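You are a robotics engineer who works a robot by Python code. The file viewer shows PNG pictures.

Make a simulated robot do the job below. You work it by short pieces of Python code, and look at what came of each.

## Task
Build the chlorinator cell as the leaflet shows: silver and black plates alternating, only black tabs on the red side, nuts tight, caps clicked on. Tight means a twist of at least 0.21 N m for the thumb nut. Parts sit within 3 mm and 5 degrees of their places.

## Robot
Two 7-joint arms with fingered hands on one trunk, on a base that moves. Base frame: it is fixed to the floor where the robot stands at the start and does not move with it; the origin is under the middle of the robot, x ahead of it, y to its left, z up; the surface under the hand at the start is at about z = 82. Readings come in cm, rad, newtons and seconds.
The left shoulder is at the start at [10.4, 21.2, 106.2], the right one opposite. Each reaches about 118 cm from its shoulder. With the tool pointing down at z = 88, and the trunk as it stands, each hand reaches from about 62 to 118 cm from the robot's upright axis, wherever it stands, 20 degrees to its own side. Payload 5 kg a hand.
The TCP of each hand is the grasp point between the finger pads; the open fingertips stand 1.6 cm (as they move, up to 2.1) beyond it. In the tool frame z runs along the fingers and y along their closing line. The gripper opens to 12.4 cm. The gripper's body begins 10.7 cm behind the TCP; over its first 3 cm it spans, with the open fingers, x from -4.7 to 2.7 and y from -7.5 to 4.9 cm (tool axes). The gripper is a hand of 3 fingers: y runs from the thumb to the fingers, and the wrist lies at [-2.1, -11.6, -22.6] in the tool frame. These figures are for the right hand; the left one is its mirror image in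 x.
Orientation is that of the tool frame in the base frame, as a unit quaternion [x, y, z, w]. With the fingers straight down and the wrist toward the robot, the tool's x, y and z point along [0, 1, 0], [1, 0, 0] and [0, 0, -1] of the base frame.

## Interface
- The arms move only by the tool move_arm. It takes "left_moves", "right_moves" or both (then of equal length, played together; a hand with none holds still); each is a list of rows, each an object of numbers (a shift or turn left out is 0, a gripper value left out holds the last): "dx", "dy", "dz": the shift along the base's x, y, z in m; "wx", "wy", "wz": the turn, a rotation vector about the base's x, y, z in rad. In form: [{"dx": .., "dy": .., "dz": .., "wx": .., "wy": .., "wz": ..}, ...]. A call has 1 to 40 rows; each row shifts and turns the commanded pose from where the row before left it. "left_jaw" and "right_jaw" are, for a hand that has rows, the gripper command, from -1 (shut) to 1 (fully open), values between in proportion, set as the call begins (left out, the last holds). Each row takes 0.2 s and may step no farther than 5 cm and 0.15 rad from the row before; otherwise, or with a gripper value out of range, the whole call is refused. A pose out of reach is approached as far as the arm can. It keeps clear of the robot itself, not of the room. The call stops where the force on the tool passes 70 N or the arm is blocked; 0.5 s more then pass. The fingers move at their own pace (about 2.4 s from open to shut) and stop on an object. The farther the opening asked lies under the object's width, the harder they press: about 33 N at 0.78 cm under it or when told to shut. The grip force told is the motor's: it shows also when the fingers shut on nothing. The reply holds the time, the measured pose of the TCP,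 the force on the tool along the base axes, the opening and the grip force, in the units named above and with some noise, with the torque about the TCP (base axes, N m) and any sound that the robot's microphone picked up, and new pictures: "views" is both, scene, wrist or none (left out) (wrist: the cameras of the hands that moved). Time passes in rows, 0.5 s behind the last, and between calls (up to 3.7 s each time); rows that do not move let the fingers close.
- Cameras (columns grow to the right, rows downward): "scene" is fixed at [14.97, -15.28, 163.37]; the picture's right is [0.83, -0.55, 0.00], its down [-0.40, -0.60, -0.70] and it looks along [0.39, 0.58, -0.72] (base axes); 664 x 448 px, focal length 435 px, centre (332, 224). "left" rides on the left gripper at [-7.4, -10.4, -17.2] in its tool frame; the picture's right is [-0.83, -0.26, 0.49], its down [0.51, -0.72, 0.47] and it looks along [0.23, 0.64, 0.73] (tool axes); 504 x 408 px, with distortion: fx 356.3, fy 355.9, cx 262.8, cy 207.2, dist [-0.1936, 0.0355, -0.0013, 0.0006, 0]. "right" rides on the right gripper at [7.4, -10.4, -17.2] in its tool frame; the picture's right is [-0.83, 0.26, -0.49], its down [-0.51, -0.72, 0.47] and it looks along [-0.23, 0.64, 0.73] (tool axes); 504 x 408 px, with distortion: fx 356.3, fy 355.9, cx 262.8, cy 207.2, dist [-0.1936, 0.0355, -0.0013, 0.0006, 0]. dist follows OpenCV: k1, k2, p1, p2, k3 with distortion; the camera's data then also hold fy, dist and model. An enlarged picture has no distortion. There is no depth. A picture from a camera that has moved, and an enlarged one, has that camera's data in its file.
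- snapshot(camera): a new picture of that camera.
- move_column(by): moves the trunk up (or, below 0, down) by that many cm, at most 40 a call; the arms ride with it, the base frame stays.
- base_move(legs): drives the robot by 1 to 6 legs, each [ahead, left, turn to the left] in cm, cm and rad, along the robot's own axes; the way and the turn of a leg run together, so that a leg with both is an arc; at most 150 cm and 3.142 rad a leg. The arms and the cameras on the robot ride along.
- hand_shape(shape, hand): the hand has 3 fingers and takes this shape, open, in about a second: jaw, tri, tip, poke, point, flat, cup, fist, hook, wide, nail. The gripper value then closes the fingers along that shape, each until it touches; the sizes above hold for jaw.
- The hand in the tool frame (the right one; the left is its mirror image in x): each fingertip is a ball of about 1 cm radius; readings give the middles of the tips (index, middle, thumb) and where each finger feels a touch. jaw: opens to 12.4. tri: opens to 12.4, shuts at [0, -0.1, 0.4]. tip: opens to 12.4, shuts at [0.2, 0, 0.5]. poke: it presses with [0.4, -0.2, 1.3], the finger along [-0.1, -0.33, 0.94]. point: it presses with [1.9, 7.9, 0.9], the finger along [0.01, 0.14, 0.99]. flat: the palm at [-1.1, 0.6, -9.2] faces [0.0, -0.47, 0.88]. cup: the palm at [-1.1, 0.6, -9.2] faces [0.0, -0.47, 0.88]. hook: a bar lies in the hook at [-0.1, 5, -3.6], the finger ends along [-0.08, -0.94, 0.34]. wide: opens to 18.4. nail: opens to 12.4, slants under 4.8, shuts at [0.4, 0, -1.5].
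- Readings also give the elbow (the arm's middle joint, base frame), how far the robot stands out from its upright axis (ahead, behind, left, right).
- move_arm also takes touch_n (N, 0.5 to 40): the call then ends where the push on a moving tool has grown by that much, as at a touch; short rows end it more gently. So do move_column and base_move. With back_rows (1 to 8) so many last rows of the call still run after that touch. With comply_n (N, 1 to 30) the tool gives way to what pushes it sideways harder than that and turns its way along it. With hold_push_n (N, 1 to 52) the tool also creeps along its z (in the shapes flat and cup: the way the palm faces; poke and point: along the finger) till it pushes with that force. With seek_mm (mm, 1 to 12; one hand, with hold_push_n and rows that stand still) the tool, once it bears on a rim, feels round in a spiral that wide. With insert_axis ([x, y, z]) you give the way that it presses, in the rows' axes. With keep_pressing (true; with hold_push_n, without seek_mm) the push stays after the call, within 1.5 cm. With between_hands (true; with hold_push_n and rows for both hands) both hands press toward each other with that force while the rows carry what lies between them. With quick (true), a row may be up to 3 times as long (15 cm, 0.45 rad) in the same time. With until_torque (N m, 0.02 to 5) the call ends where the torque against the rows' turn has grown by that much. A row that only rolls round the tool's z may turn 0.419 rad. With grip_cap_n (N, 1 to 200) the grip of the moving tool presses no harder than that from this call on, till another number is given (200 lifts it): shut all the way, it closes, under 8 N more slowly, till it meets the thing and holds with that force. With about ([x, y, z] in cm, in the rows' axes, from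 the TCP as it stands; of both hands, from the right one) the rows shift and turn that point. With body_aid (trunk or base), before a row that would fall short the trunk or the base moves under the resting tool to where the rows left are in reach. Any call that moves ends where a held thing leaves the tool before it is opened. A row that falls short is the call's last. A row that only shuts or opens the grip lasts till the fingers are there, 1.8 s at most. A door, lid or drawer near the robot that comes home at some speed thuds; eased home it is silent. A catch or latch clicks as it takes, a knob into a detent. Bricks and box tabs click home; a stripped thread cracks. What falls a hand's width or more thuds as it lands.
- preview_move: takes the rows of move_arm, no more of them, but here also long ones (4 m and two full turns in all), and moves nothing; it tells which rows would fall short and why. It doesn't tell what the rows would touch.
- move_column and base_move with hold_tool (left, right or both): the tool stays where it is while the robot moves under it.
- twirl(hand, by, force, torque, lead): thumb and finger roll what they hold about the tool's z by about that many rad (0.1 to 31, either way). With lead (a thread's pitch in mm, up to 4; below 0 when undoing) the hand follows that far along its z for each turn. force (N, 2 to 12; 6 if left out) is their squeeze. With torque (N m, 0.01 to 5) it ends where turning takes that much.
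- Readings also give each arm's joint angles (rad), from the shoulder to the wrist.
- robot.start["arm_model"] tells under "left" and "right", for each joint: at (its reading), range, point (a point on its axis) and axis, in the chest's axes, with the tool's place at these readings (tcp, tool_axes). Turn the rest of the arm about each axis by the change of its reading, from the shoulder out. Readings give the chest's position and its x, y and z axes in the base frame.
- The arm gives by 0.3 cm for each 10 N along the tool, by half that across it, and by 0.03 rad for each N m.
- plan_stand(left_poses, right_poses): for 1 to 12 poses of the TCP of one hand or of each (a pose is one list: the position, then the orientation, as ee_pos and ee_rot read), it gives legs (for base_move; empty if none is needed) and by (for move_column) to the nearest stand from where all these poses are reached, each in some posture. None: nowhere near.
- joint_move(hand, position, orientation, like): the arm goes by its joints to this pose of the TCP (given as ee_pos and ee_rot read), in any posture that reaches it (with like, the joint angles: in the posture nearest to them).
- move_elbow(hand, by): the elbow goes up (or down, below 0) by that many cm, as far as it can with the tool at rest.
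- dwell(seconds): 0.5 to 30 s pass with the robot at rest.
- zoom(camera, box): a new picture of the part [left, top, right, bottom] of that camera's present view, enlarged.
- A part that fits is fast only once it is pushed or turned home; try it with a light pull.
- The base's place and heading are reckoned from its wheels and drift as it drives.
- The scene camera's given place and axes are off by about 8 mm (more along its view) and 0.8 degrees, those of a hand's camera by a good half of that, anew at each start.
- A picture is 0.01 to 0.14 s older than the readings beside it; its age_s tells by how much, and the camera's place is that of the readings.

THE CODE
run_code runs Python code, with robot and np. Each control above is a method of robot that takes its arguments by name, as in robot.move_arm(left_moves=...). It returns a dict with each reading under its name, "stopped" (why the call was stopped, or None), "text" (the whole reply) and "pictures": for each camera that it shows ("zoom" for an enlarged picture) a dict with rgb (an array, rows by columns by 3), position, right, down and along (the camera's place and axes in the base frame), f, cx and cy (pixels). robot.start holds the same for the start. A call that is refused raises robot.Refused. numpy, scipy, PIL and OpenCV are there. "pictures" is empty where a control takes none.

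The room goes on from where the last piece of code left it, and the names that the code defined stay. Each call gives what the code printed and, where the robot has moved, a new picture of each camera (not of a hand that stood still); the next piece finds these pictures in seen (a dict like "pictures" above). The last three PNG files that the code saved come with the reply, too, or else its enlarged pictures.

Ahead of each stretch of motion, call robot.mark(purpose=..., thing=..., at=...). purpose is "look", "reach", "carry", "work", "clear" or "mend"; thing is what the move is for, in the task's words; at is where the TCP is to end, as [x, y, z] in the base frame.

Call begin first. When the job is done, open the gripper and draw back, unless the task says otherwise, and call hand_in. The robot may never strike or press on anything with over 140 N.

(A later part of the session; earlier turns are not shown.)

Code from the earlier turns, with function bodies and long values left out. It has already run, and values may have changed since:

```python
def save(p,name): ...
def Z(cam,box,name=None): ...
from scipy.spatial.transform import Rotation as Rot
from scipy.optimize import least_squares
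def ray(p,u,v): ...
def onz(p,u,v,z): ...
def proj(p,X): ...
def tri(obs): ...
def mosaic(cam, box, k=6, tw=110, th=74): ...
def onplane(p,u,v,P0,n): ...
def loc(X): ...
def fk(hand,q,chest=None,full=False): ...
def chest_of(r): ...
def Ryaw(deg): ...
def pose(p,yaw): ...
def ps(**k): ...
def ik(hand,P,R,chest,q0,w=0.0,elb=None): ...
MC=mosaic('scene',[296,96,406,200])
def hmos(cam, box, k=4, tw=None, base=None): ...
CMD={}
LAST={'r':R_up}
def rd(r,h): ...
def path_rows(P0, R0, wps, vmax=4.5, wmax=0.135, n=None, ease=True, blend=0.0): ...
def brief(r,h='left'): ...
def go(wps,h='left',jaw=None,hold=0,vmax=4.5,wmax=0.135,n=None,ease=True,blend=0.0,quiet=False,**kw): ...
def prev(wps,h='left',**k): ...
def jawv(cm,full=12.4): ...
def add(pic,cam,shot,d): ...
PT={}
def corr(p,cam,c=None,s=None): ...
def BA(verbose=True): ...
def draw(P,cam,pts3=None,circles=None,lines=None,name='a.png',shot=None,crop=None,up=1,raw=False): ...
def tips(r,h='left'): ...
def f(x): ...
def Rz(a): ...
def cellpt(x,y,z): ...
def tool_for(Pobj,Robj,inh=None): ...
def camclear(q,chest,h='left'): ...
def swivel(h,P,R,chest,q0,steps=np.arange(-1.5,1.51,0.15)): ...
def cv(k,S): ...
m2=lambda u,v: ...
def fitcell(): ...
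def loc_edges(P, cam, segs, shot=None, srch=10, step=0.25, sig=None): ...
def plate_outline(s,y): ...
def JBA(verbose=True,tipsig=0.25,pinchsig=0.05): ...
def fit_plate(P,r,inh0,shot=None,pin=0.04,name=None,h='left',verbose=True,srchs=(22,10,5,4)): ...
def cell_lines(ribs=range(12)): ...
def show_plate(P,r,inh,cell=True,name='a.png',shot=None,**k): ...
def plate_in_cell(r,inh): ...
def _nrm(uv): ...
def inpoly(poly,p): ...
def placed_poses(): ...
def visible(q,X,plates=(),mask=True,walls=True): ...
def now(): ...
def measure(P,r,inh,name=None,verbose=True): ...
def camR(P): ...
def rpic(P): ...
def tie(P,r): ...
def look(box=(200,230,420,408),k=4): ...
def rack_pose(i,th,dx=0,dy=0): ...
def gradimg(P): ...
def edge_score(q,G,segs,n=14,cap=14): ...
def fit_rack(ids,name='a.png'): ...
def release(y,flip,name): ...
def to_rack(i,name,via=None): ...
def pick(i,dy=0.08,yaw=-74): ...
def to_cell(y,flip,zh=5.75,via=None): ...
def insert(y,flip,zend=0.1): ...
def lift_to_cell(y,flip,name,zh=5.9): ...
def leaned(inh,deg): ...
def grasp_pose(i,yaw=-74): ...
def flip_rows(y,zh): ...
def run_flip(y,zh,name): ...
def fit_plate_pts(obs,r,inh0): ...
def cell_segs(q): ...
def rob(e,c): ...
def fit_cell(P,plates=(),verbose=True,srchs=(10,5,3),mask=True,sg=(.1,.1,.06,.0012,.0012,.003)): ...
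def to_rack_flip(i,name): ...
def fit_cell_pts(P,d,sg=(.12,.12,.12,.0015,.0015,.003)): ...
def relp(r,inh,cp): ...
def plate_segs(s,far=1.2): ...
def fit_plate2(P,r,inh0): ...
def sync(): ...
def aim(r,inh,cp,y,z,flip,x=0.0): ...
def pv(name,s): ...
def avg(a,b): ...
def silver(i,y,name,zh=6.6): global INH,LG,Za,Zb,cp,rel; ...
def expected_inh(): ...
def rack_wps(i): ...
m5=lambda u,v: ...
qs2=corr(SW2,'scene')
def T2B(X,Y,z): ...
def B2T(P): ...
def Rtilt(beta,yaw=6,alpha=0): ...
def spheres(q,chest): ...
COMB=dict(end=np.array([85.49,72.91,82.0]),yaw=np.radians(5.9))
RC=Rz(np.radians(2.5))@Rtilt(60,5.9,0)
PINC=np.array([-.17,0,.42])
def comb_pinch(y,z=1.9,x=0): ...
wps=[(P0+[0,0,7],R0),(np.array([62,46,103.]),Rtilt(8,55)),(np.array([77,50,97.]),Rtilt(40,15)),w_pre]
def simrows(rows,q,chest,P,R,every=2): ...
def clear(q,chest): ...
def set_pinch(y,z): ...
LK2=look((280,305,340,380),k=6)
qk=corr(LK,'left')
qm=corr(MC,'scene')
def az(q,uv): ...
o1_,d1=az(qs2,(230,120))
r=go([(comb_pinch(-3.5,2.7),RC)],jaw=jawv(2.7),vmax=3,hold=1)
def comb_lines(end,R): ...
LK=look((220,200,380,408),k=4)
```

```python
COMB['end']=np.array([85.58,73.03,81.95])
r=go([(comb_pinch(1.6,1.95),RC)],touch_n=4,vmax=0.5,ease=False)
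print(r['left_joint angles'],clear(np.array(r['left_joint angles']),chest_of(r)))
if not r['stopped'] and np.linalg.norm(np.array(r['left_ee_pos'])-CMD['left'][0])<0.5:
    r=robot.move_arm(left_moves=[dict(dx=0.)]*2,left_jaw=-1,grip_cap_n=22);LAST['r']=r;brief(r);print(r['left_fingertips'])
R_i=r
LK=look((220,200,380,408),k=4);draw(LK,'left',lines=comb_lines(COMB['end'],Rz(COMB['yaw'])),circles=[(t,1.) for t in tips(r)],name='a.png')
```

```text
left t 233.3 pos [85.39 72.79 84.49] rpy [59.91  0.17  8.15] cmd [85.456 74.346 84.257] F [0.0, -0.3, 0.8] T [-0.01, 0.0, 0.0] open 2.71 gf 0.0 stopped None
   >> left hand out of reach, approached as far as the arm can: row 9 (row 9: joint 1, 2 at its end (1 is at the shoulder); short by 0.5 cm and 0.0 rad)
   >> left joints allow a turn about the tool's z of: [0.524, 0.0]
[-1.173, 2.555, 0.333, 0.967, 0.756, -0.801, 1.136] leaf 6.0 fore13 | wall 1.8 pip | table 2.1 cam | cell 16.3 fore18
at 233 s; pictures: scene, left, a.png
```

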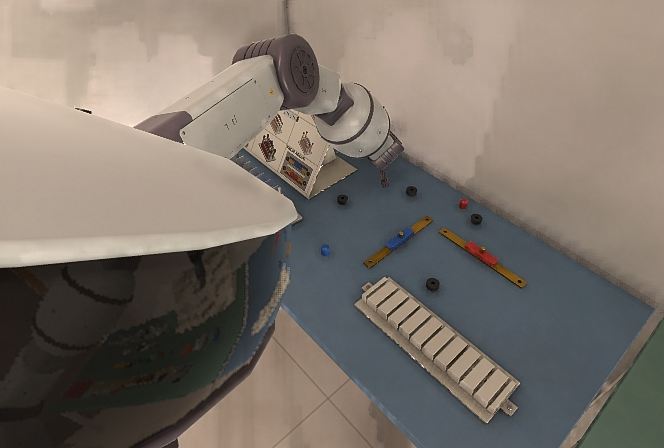

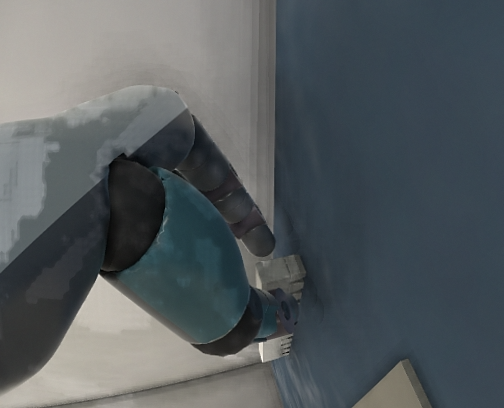

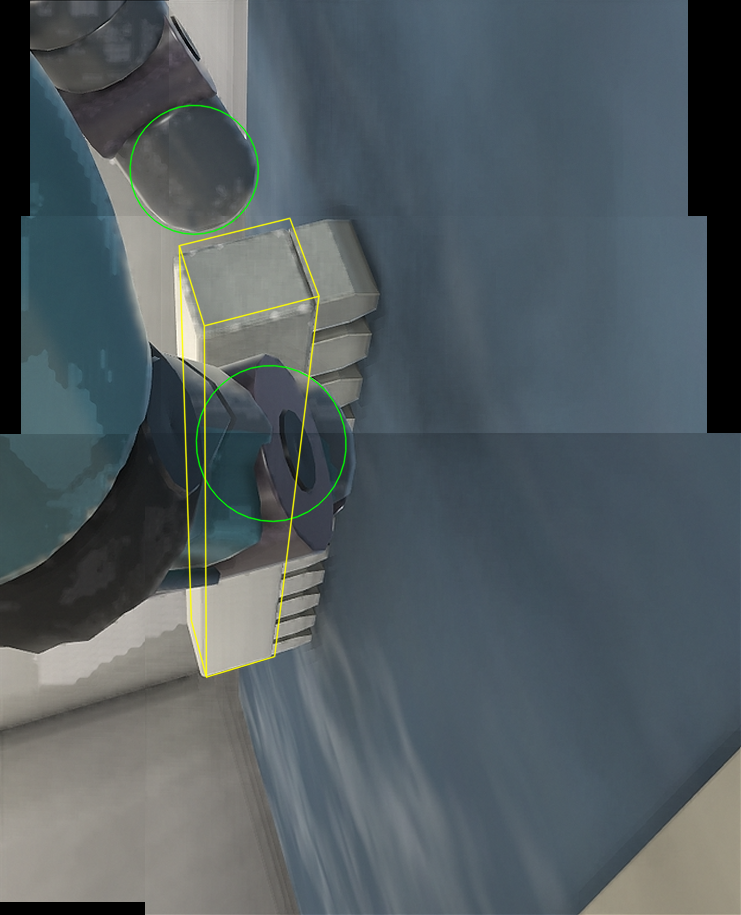

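```python
print(r['text']);sync()
COMB['end']=np.array([85.50,73.03,81.97])
prev([(comb_pinch(1.6,1.9),RC)],vmax=0.6)
for b_ in (56,64):
    Rr=Rz(np.radians(2.5))@Rtilt(b_,5.9,0);prev([(comb_pinch(1.6,1.9)+RC@PINC-Rr@PINC,Rr)],vmax=0.6)
chI=chest_of(r);qI=np.array(r['left_joint angles'])
for dz in (0,-3,-6):
    q_,e,el,mg=ik('left',comb_pinch(1.6,1.9),RC,(chI[0]+[0.25*-dz,0,dz],Rot.from_rotvec([0,-dz*0.013,0]).as_matrix()@chI[1]),qI);print(dz,q_.round(2),round(e,2),el.round(0),round(mg,3))
```

```text
t: 233.3
left_ee_pos: [85.39, 72.79, 84.49]
left_ee_rot: [0.568, 0.654, 0.326, -0.378]
left_contact_force: [0.0, -0.3, 0.8]
left_torque: [-0.01, 0.0, 0.0]
left_opening: 2.71
left_finger_force: 0.0
left_shape: tip
left_fingertips: [[-0.19, 2.29, 0.52], [1.17, -0.33, -5.72], [-0.08, -2.42, 0.26]]
left_joint angles: [-1.173, 2.555, 0.333, 0.967, 0.756, -0.801, 1.136]
left_elbow: [45.97, 46.5, 128.94]
left hand out of reach, approached as far as the arm can: row 9 (row 9: joint 1, 2 at its end (1 is at the shoulder); short by 0.5 cm and 0.0 rad)
right_ee_pos: [60.14, -26.05, 132.06]
right_ee_rot: [0.707, 0.707, 0.0, 0.0]
right_contact_force: [1.1, 0.5, 0.4]
right_torque: [0.0, -0.01, -0.01]
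right_opening: 12.37
right_finger_force: 0.1
right_shape: jaw
right_fingertips: [[0.93, 7.1, 0.41], [-1.63, 7.15, 0.46], [-0.03, -7.27, 0.21]]
right_joint angles: [2.178, 1.138, -1.269, 2.154, 1.403, -1.611, 0.986]
right_elbow: [27.44, -63.12, 137.13]
left joints allow a turn about the tool's z of: [0.524, 0.0]
trunk travel left (down, up): [-49.2, 7.1]
robot x, y, heading: [-0.19, 0.18, -0.001]
stands out: [92.1, 26.0, 75.1, 71.7]
chest position: [3.34, -0.03, 131.1]
chest axes: [[0.9366, -0.0001, -0.3505], [0.0, 1.0, -0.0002], [0.3505, 0.0002, 0.9366]]
left hand would fall short: row 3 (row 3: joint 1, 2 at its end (1 is at the shoulder); short by 0.6 cm and 0.0 rad; another posture of the arm reaches the last pose; with body_aid the robot looks for a place from which the rows are in reach)
left fingertips at the last pose, as now bent (base frame): [[87.8, 75.1, 83.9], [85.8, 70.1, 88.2], [83.1, 74.3, 84.1]]
every row is in reach
left fingertips at the last pose, as now bent (base frame): [[87.7, 75.1, 83.8], [85.7, 70.4, 88.5], [83.1, 74.4, 84.1]]
left hand would fall short: row 2, 3 (row 2: joint 1, 2 at its end (1 is at the shoulder); short by 0.4 cm and 0.017 rad; another posture of the arm reaches the last pose; with body_aid the robot looks for a place from which the rows are in reach)
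left fingertips at the last pose, as now bent (base frame): [[87.8, 75.1, 83.9], [85.8, 69.8, 87.8], [83.1, 74.3, 84.1]]
0 [-1.15  2.57  0.25  0.97  0.78 -0.75  1.18] 0.65 [ 46.  46. 129.] 0.0
-3 [-1.13  2.41  0.57  1.03  0.62 -0.88  0.99] 0.0 [ 43.  52. 126.] 0.027
-6 [-1.02  2.37  0.58  1.11  0.6  -0.92  0.96] 0.0 [ 42.  53. 125.] 0.132
at 233 s; pictures: scene
```

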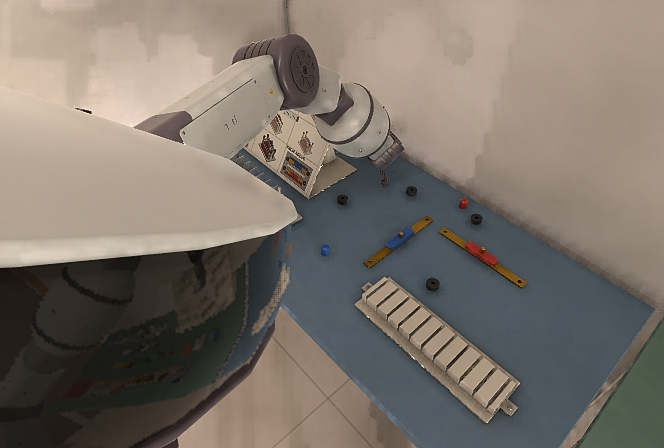

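```python
RC=Rz(np.radians(2.5))@Rtilt(55,5.9,0)
r=go([(comb_pinch(1.5,1.92),RC)],vmax=0.5,ease=False,touch_n=4)
print(r['left_joint angles'],clear(np.array(r['left_joint angles']),chest_of(r)))
if not r['stopped'] and np.linalg.norm(np.array(r['left_ee_pos'])-CMD['left'][0])<0.5:
    r=robot.move_arm(left_moves=[dict(dx=0.)]*2,left_jaw=-1,grip_cap_n=22);LAST['r']=r;brief(r);print(r['left_fingertips'])
R_i=r
LK=look((220,200,380,408),k=4);draw(LK,'left',lines=comb_lines(COMB['end'],Rz(COMB['yaw'])),circles=[(t,1.) for t in tips(r)],name='a.png')
```

```text
left t 234.6 pos [85.6  74.34 84.32] rpy [54.94 -0.06  8.37] cmd [85.382 74.278 84.27 ] F [1.0, -0.3, 0.6] T [-0.01, -0.02, 0.0] open 2.71 gf 0.0 stopped None
   >> left joints allow a turn about the tool's z of: [0.349, 0.0]
[-1.166, 2.515, 0.356, 0.942, 0.787, -0.71, 1.115] leaf 3.8 fore9 | wall 1.5 pip | table 2.7 pip | cell 16.1 fore18
left t 236.4 pos [85.54 74.31 84.45] rpy [54.98 -0.1   8.45] cmd [85.382 74.278 84.27 ] F [0.5, 0.5, 2.6] T [0.08, -0.07, 0.0] open 1.02 gf 21.8 stopped None
   >> left_touch: [[-0.91, 0.66, 0.6], -, [-0.2, -0.69, 0.29]]
   >> left joints allow a turn about the tool's z of: [0.349, 0.0]
[[-1.2, 1.09, 0.45], [1.17, -0.53, -6.61], [0.35, -1.32, 0.17]]
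at 236 s; pictures: scene, left, a.png
```

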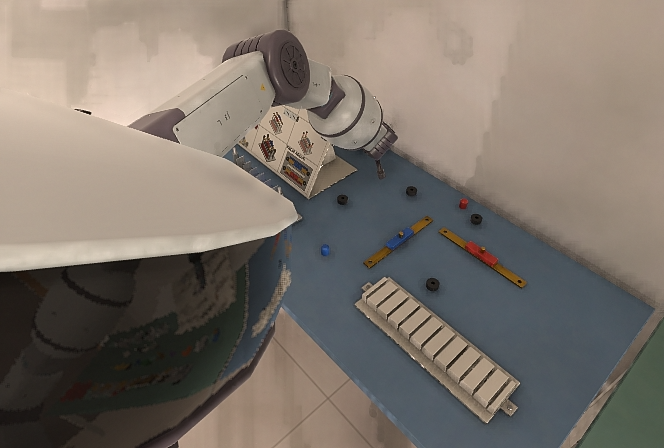

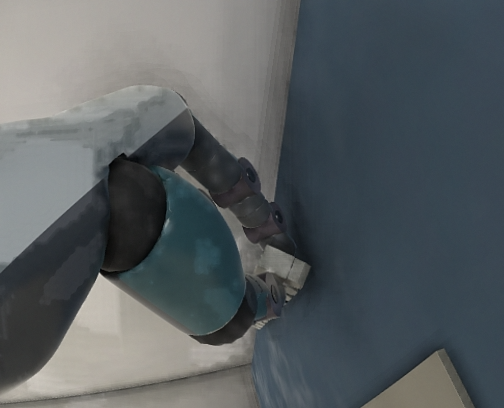

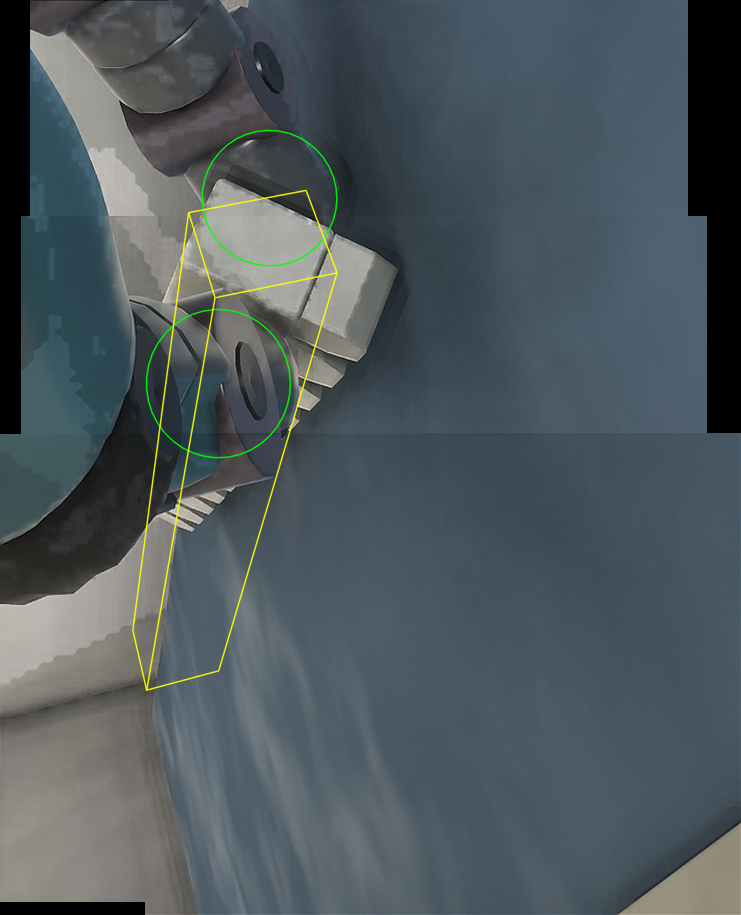

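```python
LK3=look((245,235,320,335),k=6);save(LK3,'a.png')
SK=Z('scene',[320,110,400,170],'b.png')
print(tips(R_i))
```

```text
[[86.667 74.154 83.211]
 [85.704 69.541 89.201]
 [84.184 74.452 84.637]]
at 236 s; pictures: a.png, b.png
```

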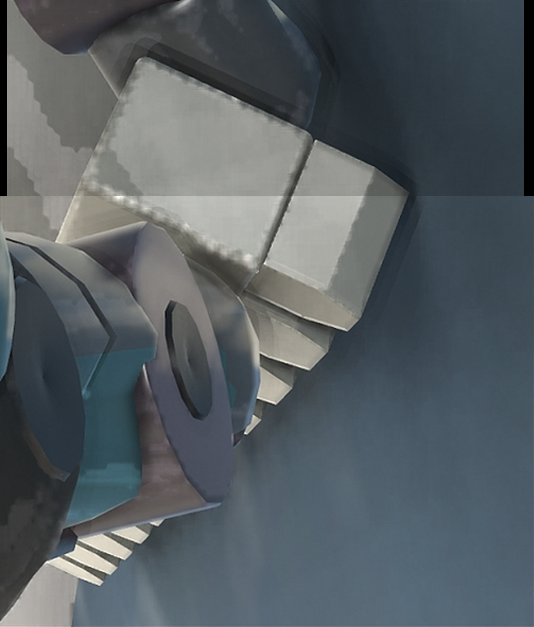

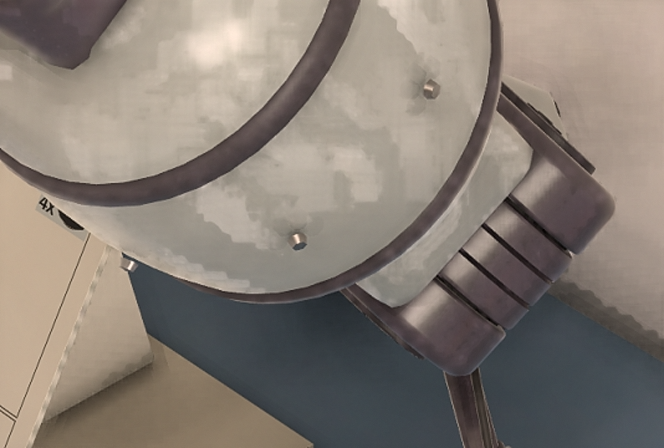

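```python
def fit_rigid(obs,P0,R0):
    def f(x):
        R=Rot.from_rotvec(x[3:]).as_matrix()@R0
        return np.concatenate([(proj(q,np.array([a for a,b in d])@R.T+P0+x[:3])-np.array([b for a,b in d])).ravel() for q,d in obs])
    s=least_squares(f,np.zeros(6),loss='soft_l1',f_scale=2);print('res',s.fun.round(1));return P0+s.x[:3],Rot.from_rotvec(s.x[3:]).as_matrix()@R0
w=.68
d=[((w,0,2.72),(139,57)),((-w,0,2.72),(85,191)),((w,0,1),(312,137)),((-w,0,1),(260,270)),((w,.16,0),(408,193)),((-w,.16,0),(358,315)),((-w,.68,0),(347,331)),((-w,1.37,0),(328,352)),((-w,2.27,0),(312,370)),((-w,3.87,0),(279,404)),((-w,17.88,0),(101,585))]
Pc,Rc_=fit_rigid([(corr(LK3,'left'),d)],COMB['end'],Rz(COMB['yaw']))
print(Pc,Rot.from_matrix(Rc_).as_euler('yxz',degrees=True))
for nm,v in [('far bottom',(0,18,0)),('far top',(0,18,2.7)),('far top wall side',(w,18,2.7)),('mid',(0,9,1.5)),('far low edge',(w,18,0)),('near low edge',(w,0,0))]: print(nm,B2T(Pc+Rc_@np.array(v)))
print('tips in comb',(tips(R_i)-Pc)@Rc_)
```

```text
res [ 1.6  4.1 -0.6 -0.7 -0.4 -0.9  0.8 -1.6 -0.6 -7.8  1.9  3.5 -0.5  1.4  1.6 -2.2 -3.   1.  -2.9  1.   0.8 -0.3]
[84.325 73.197 82.395] [36.17  -0.227 -7.726]
far bottom [98.977 77.557 82.324]
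far top [100.511  77.126  84.503]
far top wall side [101.038  76.973  84.102]
mid [97.345 68.667 83.57 ]
far low edge [99.504 77.404 81.922]
near low edge [94.535 60.104 81.994]
tips in comb [[ 1.286  1.26   1.957]
 [-2.508 -3.464  6.58 ]
 [-1.575  1.217  1.632]]
at 236 s; pictures: none, as the robot has not moved
```

```python
robot.mark(purpose='mend',thing='white comb (rolled in the pinch)',at=list(CMD['left'][0]))
r=robot.move_arm(left_moves=[dict(dx=0.)]*4,left_jaw=-1,grip_cap_n=6);LAST['r']=r;brief(r);print(r['left_fingertips'])
LK3=look((235,225,330,380),k=6);save(LK3,'a.png')
```

```text
left t 237.6 pos [85.52 74.26 84.41] rpy [54.86 -0.13  8.34] cmd [85.382 74.278 84.27 ] F [-0.1, -1.3, 1.8] T [-0.03, -0.02, 0.01] open 0.95 gf 6.6 stopped None
   >> left_touch: [[-0.3, 0.54, 0.55], -, [-0.1, -1.02, 0.47]]
   >> left joints allow a turn about the tool's z of: [0.349, 0.0]
[[-0.34, 1.3, 0.5], [1.16, -0.25, -7.07], [-0.17, -1.7, 0.34]]
at 238 s; pictures: scene, a.png
```

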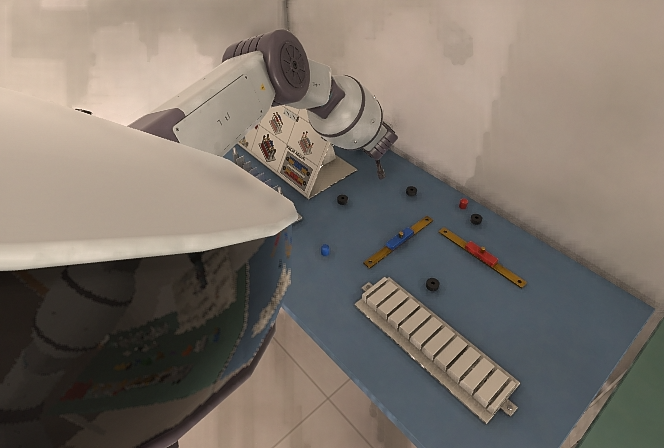

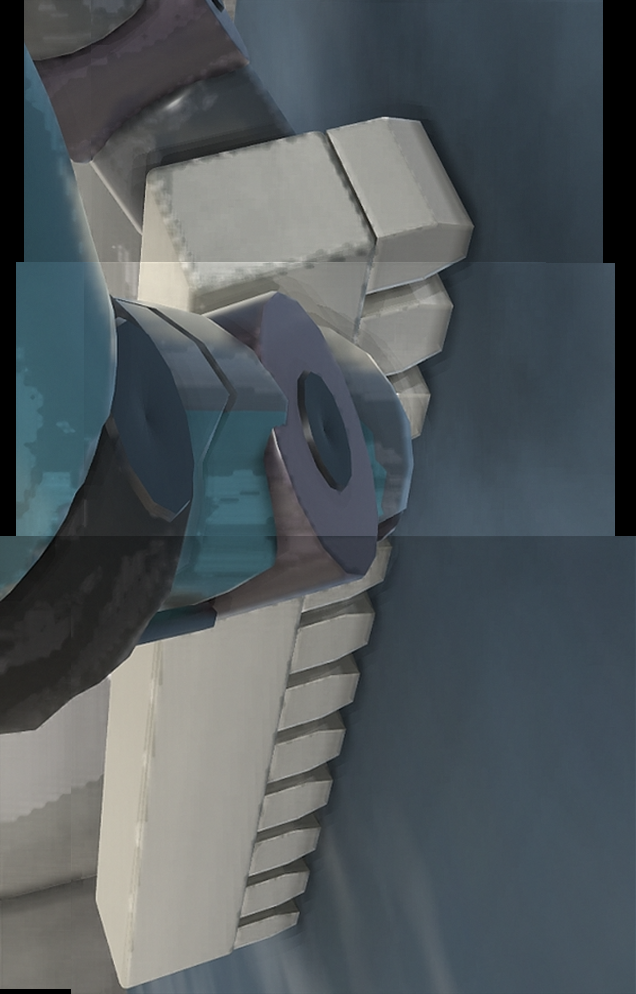

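```python
R_j=r
d=[((w,0,2.72),(147,174)),((-w,0,2.72),(190,290)),((w,0,1),(326,132)),((-w,0,1),(375,241)),((w,.16,0),(418,120)),((-w,.16,0),(473,228)),((-w,18.04,2.72),(122,987)),((w,18.04,2.72),(96,898)),((-w,17.88,0),(297,926))]
Pc,Rc_=fit_rigid([(corr(LK3,'left'),d)],COMB['end'],Rz(COMB['yaw']))
print(Pc,B2T(Pc),Rot.from_matrix(Rc_).as_euler('yxz',degrees=True),B2T(Pc+Rc_@np.array([0,18,0])))
print('nutB',B2T(PT['nutB']),'rcap',B2T(PT['rcap']),'nutC',B2T(PT['nutC']))
P0,R0=CMD['left'];t0=B2T(P0);print(t0)
pull=[(T2B(t0[0],t0[1]-6,t0[2]+0.5),R0),(T2B(t0[0],t0[1]-17,t0[2]+1.5),R0),(T2B(t0[0],t0[1]-27.5,t0[2]+1.5),R0),(T2B(t0[0],t0[1]-29.5,t0[2]+0.1),R0)]
prev(pull,vmax=2.5,blend=1.5)
Pg=T2B(t0[0],40.7,84.3)
prev(pull+[(pull[-1][0]+[0,0,6],R0),(Pg+[0,0,6],Ryaw(8)),(Pg,Ryaw(8))],vmax=4)
```

```text
res [ 0.4 -3.2  4.   0.1 -4.7 -1.2 -0.1  4.4 -1.4 -1.2  0.5  2.7  0.8  0.9  0.5 -1.6 -1.1  0.6]
[85.637 72.975 82.109] [95.275 59.848 82.109] [-2.749 -0.124 10.674] [94.529 77.833 82.07 ]
nutB [90.355 35.117 83.658] rcap [96.733 22.31  84.302] nutC [94.411 16.544 83.664]
[95.21  61.175 84.27 ]
left hand would fall short: row 9, 10, 11, 12, 13, 14 (row 9: joint 1, 2 at its end (1 is at the shoulder); short by 1.3 cm and 0.0 rad; another posture of the arm reaches the last pose; with body_aid the robot looks for a place from which the rows are in reach)
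left fingertips at the last pose, as now bent (base frame): [[91.0, 45.6, 83.9], [90.2, 40.0, 89.5], [88.0, 45.1, 84.0]]
left hand would fall short: row 6, 7, 8, 9 (row 6: joint 1, 2 at its end (1 is at the shoulder); short by 2.0 cm and 0.0 rad; another posture of the arm reaches the last pose; with body_aid the robot looks for a place from which the rows are in reach)
left fingertips at the last pose, as now bent (base frame): [[89.8, 54.0, 83.9], [88.0, 55.3, 91.5], [86.8, 53.7, 84.0]]
at 238 s; pictures: scene
```

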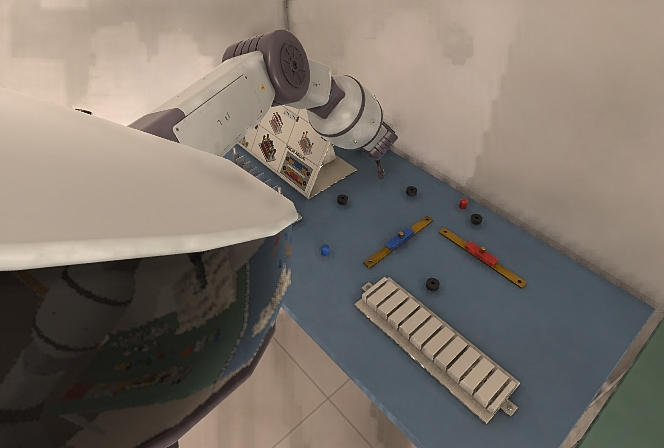

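```python
PINC=np.array([-.22,-.2,.45])
pin0=CMD['left'][0]+CMD['left'][1]@PINC;t0=B2T(pin0);print(t0)
def pw(Y,dz,beta,X=None):
    R=Rz(np.radians(2.5))@Rtilt(beta,5.9,0);return (T2B(t0[0] if X is None else X,Y,t0[2]+dz)-R@PINC,R)
pull=[pw(56,0.4,52),pw(50,0.9,38),pw(43,1.4,20),pw(37,1.5,5),pw(33.5,1.4,0),pw(32,0.05,0)]
rows=path_rows(*CMD['left'],pull,vmax=2.2,wmax=0.08,blend=1.0);print(len(rows));print(robot.preview_move(left_moves=rows)['text'])
simrows(rows,np.array(r['left_joint angles']),chest_of(r),*CMD['left'],every=2)
```

```text
[95.01  61.417 83.832]
18
every row is in reach
left fingertips at the last pose, as now bent (base frame): [[91.0, 45.6, 83.9], [89.2, 46.9, 91.5], [88.0, 45.3, 84.0]]
0 [85. 74. 84.] [-1.15  2.52  0.35  0.95  0.8  -0.72  1.11] [ 45.  48. 129.] 0.5 leaf 4.4 fore9 | wall 1.2 pip | table 3.4 pip | cell 16.9 fore18
2 [86. 70. 85.] [-1.13  2.53  0.37  1.01  0.81 -0.75  1.12] [ 45.  47. 131.] 0.0 leaf 6.8 fore13 | wall 1.4 pip | table 3.4 pip | cell 18.1 fore18
4 [87. 66. 85.] [-1.08  2.52  0.41  1.07  0.87 -0.71  1.12] [ 45.  48. 132.] 0.0 leaf 8.3 fore13 | wall 1.4 pip | table 4.1 pip | cell 19.9 fore13
6 [87. 63. 85.] [-1.04  2.49  0.45  1.12  0.94 -0.65  1.1 ] [ 44.  49. 134.] 0.0 leaf 9.2 fore13 | wall 1.4 pip | table 4.8 pip | cell 21.1 fore13
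8 [88. 60. 85.] [-1.02  2.46  0.49  1.15  1.03 -0.58  1.07] [ 43.  50. 135.] 0.0 leaf 9.6 fore9 | wall 1.4 pip | table 5.4 pip | cell 22.0 fore13
10 [88. 56. 86.] [-1.01  2.43  0.54  1.16  1.14 -0.51  1.02] [ 43.  51. 135.] 0.0 leaf 9.6 fore0 | wall 1.4 pip | table 5.8 pip | cell 22.5 fore13
12 [88. 53. 86.] [-1.01  2.41  0.58  1.17  1.27 -0.44  0.96] [ 42.  52. 135.] 0.0 leaf 9.6 fore0 | wall 1.4 pip | table 6.0 pip | cell 22.5 fore18
14 [89. 49. 86.] [-1.03  2.39  0.64  1.18  1.41 -0.38  0.89] [ 42.  52. 134.] 0.0 leaf 10.1 fore9 | wall 1.4 pip | table 6.0 pip | cell 22.3 fore18
16 [89. 46. 85.] [-1.06  2.41  0.66  1.18  1.42 -0.36  0.92] [ 42.  51. 133.] 0.0 leaf 10.9 fore13 | wall 1.4 pip | table 5.1 pip | cell 22.1 fore18
17 [90. 46. 84.] [-1.06  2.42  0.66  1.18  1.4  -0.36  0.95] [ 43.  51. 133.] 0.0 leaf 11.1 fore13 | wall 1.4 pip | table 4.6 pip | cell 22.1 fore18
at 238 s; pictures: scene
```

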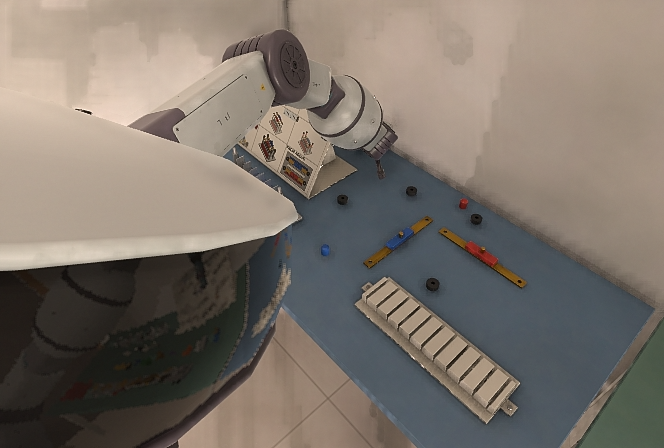

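```python
robot.mark(purpose='carry',thing='white comb (out from behind the leaflet)',at=list(pull[-1][0]))
r=go(pull[:3],vmax=2.2,wmax=0.08,blend=1.0);print(r['left_fingertips'],r['left_joint angles'])
LK=look((200,200,400,408),k=4);save(LK,'a.png')
SK=Z('scene',[340,120,480,220],'b.png')
```

```text
left t 240.5 pos [88.08 56.49 85.73] rpy [19.91 -0.17  8.45] cmd [87.997 56.346 85.73 ] F [1.4, -0.7, 0.8] T [0.02, 0.03, 0.04] open 1.02 gf 5.7 stopped None
   >> left_touch: [[-0.31, 0.67, 0.54], -, [-0.12, -0.78, 0.44]]
   >> left joints allow a turn about the tool's z of: [0.175, -0.873]
[[-0.34, 1.3, 0.5], [1.16, -0.25, -7.07], [-0.07, -1.69, 0.26]] [-1.025, 2.41, 0.588, 1.173, 1.103, -0.541, 1.021]
at 240 s; pictures: scene, left, a.png, b.png
```

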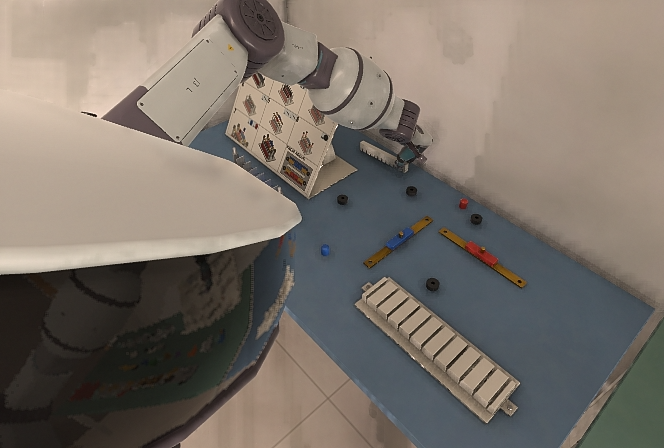

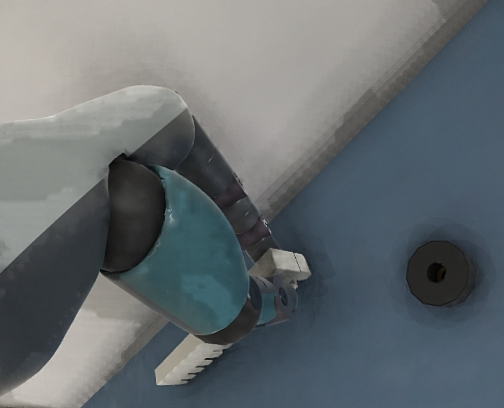

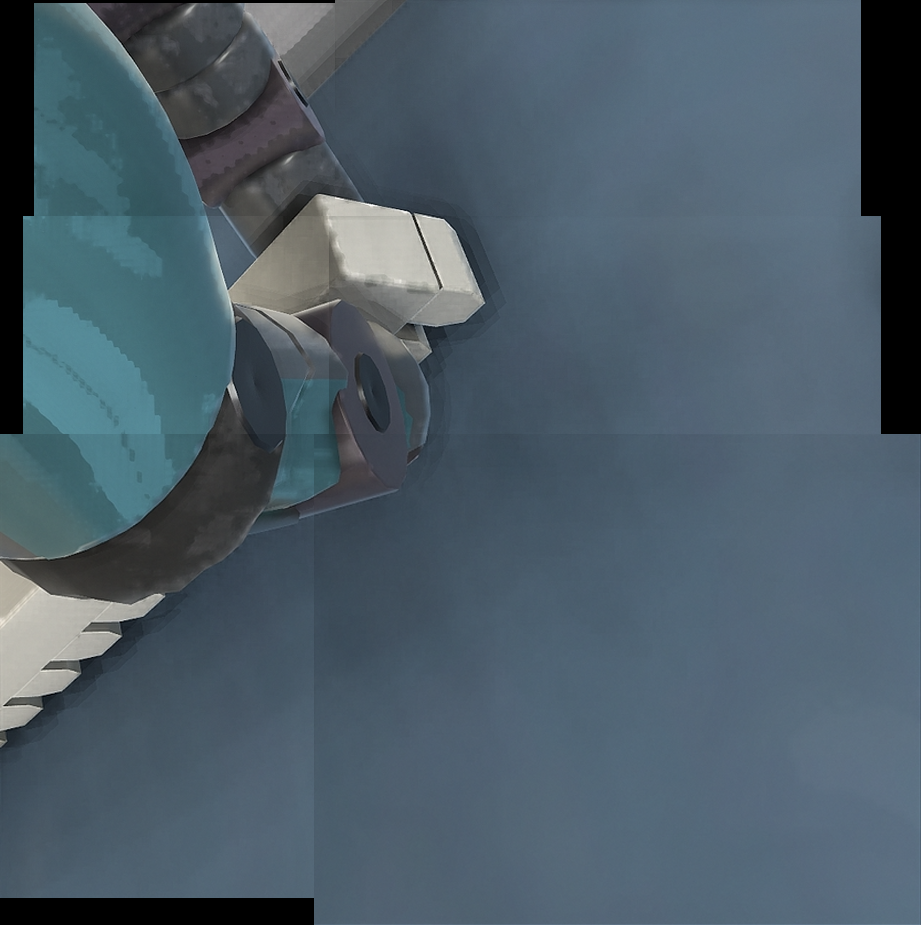

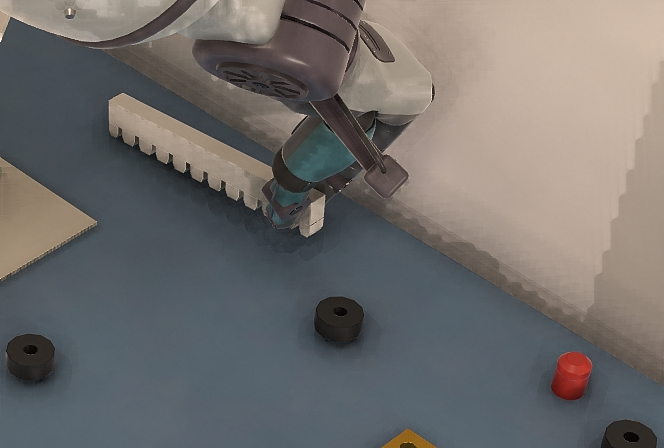

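```python
r=go(pull[3:],vmax=2.0,wmax=0.08,blend=0.6,hold=1);print(r['left_fingertips'],r['left_joint angles'])
R_k=r
LK=look((130,200,400,408),k=4);save(LK,'a.png')
SK=Z('scene',[365,135,475,209],'b.png')
```

```text
left t 242.5 pos [89.63 45.62 84.47] rpy [-0.24  0.1   8.67] cmd [89.561 45.627 84.332] F [-0.5, -0.3, -0.5] T [0.0, 0.02, 0.0] open 1.0 gf 5.6 stopped None
   >> left_touch: [[-0.15, 0.6, 0.52], -, [-0.11, -0.86, 0.38]]
   >> left joints allow a turn about the tool's z of: [0.0, -0.873]
[[-0.34, 1.3, 0.5], [1.16, -0.25, -7.07], [-0.03, -1.78, 0.42]] [-1.11, 2.414, 0.702, 1.166, 1.379, -0.37, 0.948]
at 242 s; pictures: scene, left, a.png, b.png
```

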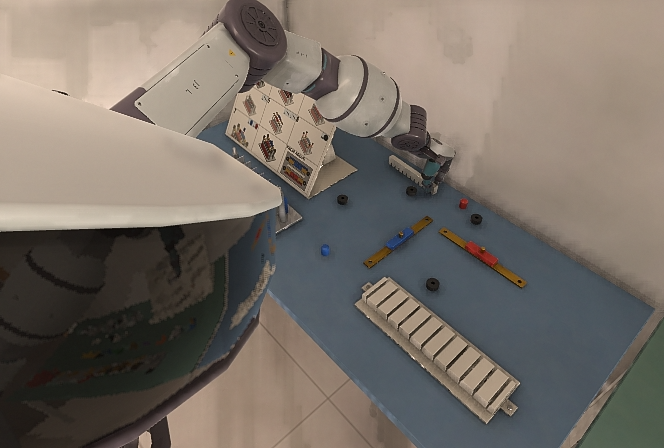

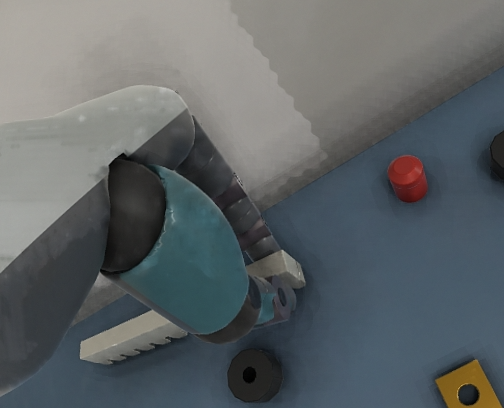

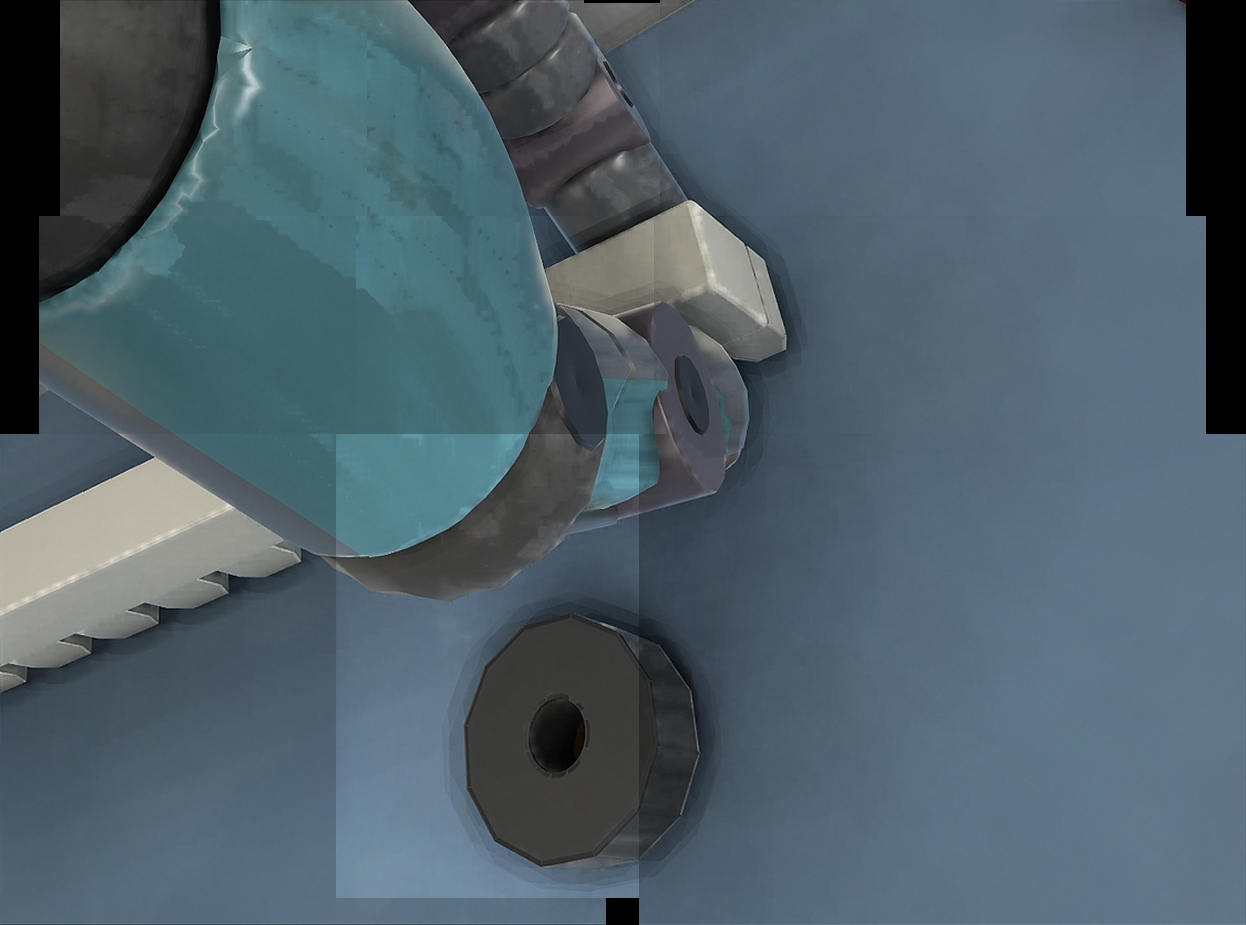

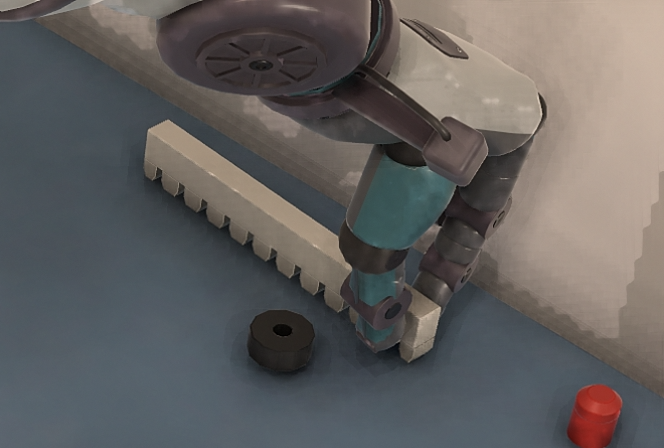

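```python
robot.mark(purpose='reach',thing='white comb (new grip at its middle)',at=list(T2B(95,40.9,84.6)))
r=robot.move_arm(left_moves=[dict(dx=0.)],left_jaw=jawv(2.4));LAST['r']=r;brief(r)
P0,R0=CMD['left'];t0=B2T(P0)
r=go([(P0+[0,0,3.0],R0),(T2B(91.3,38,89.5),Ryaw(9))],blend=1,vmax=3)
r=robot.hand_shape(shape='jaw',hand='left');LAST['r']=r;brief(r);print(r['left_fingertips'],r['left_joint angles'])
R_l=r
LM=look((60,190,400,408),k=4);save(LM,'a.png')
SM=Z('scene',[365,135,475,209],'b.png')
```

```text
left t 244.2 pos [89.61 45.64 84.46] rpy [-0.24  0.1   8.67] cmd [89.561 45.627 84.332] F [0.2, -0.2, 0.2] T [0.0, 0.01, 0.01] open 2.28 gf 0.1 stopped None
   >> left joints allow a turn about the tool's z of: [0.0, -0.873]
left t 245.9 pos [84.93 50.87 89.49] rpy [-0.2  -0.47  9.33] cmd [84.858 50.782 89.5  ] F [-1.1, 1.1, 0.6] T [-0.01, 0.0, 0.02] open 2.28 gf 0.1 stopped None
   >> left joints allow a turn about the tool's z of: [0.0, -1.571]
left t 246.8 pos [84.94 50.86 89.46] rpy [-0.19 -0.31  9.33] cmd [84.858 50.782 89.5  ] F [0.2, 0.0, 1.7] T [0.04, 0.0, -0.03] open 11.41 gf 0.1 stopped None
[[-0.75, 7.01, 0.42], [1.62, 6.84, 0.55], [-0.02, -7.2, 0.25]] [-0.97, 2.264, 0.656, 1.325, 1.34, -0.405, 0.916]
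at 253 s; pictures: scene, left, a.png, b.png
```

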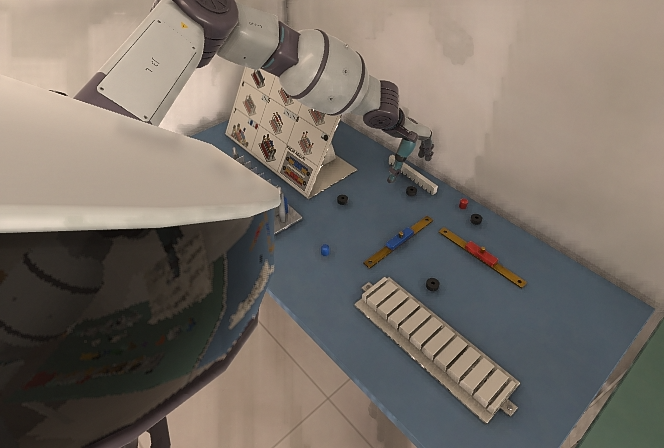

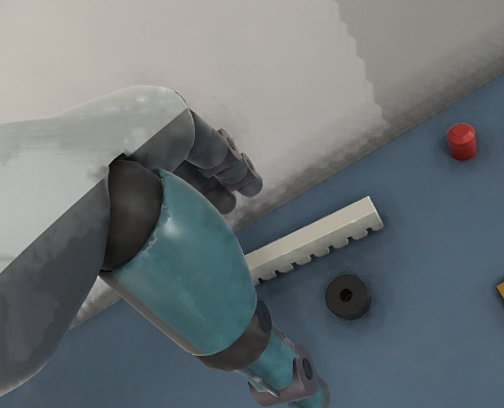

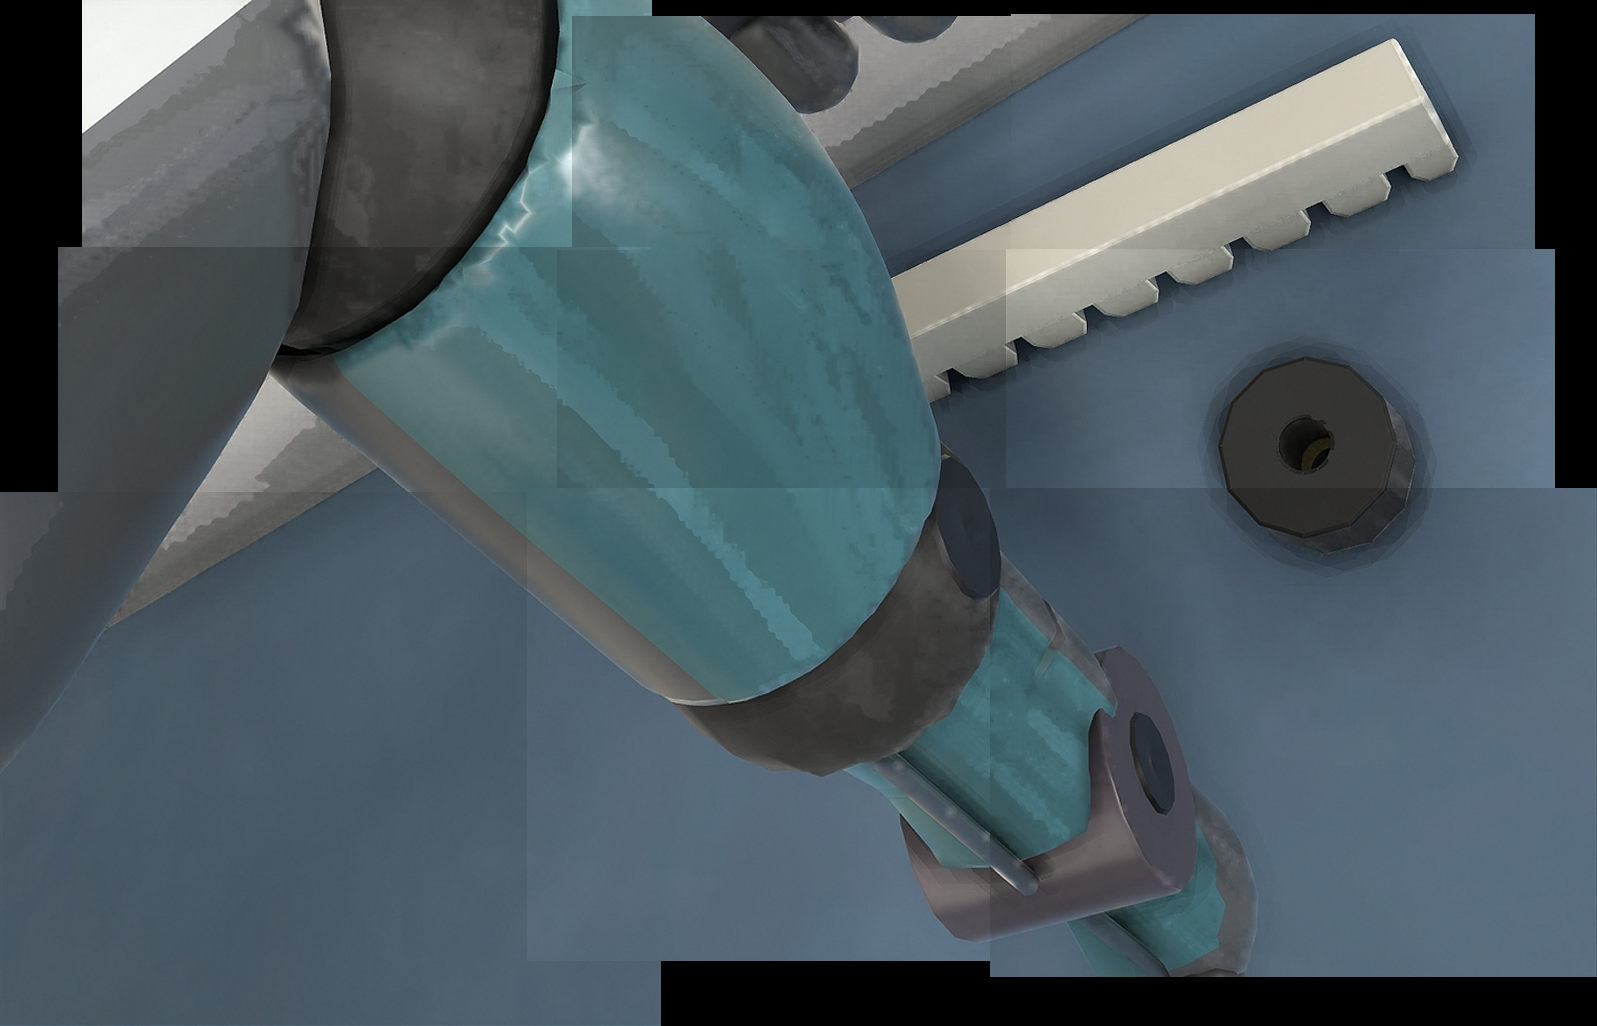

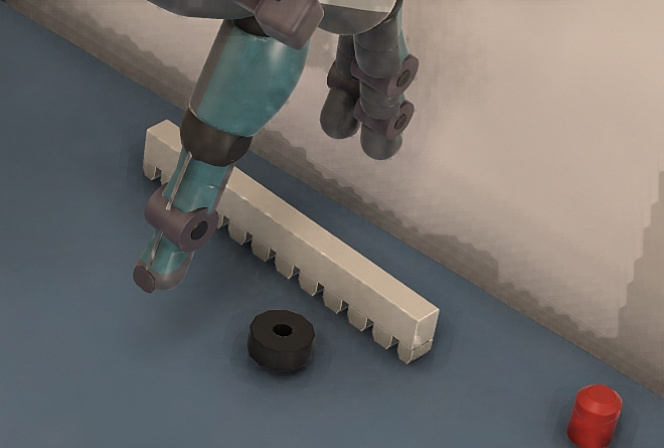

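```python
def cmb(k,s):
    w,H,L,hs,sw=s
    if k[0]=='t': return (k[1]*w,k[2]*L/2,H)
    if k[0]=='r': return (k[1]*w,k[2]*L/2,hs)
    if k[0]=='s': return (-w,-8+1.6*k[1]+k[2]*sw,hs)
    if k[0]=='b': return (-w,k[1]*(L/2-.16),0)
dLM={('t',1,-1):(1397,38),('t',-1,-1):(1424,98)}
for k,(a_,b_) in enumerate([((1403,165),(1385,172)),((1322,202),(1305,209)),((1245,237),(1227,244)),((1166,272),(1150,279)),((1092,306),(1076,312)),((1019,338),(1004,345))]): dLM[('s',k,-1)]=a_;dLM[('s',k,1)]=b_
dLM[('s',6,-1)]=(949,370)
dSM={('t',1,-1):(439,308),('t',-1,-1):(419,321),('t',-1,1):(147,129),('t',1,1):(168,120),('b',-1):(408,363)}
def f(x):
    R=Rz(x[3]);e=[]
    for q_,d,sh in ((corr(LM,'left',s=np.r_[x[9:12],0,0,0]),dLM,0),(corr(SM,'scene'),dSM,0)):
        e.append((proj(q_,np.array([cmb(k,x[4:9]) for k in d])@R.T+x[:3])-np.array(list(d.values()))).ravel())
    return np.concatenate(e+[x[9:12]/0.12])
s=least_squares(f,[88.3,53,82,.17,.68,2.72,18.04,1,.165,0,0,0],loss='soft_l1');print(s.x,np.degrees(s.x[3]),s.fun.round(1))
CSH=s.x[4:9].copy();CP=s.x[:3]-s.x[9:12];CY=s.x[3];print('comb in hand-reading frame',CP,B2T(CP))
print('nutB',onz(corr(LM,'left'),1307,445,83.66),PT['nutB'])
```

```text
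[89.043 53.004 81.995  0.068  0.67   2.696 18.079  0.949  0.166  0.184 -0.136  0.008] 3.878980941115762 [-1.6  0.3  1.1 -0.3  1.2 -0.8  1.8  0.1 -0.3 -0.5 -0.   0.  -2.8  0.4 -1.   0.7 -0.6  0.1 -0.3  0.2 -0.8 -0.3  0.1  0.5  0.5  0.1  0.8 -0.3  1.1
 -0.5  0.4  0.9  0.1 -0.2  0.5  0.3 -0.7 -0.9 -1.2 -0.2  1.5 -1.1  0.1]
comb in hand-reading frame [88.859 53.14  81.987] [95.599 39.756 81.987]
nutB [84.147 47.883 83.66 ] [84.339 47.793 83.658]
at 253 s; pictures: none, as the robot has not moved
```

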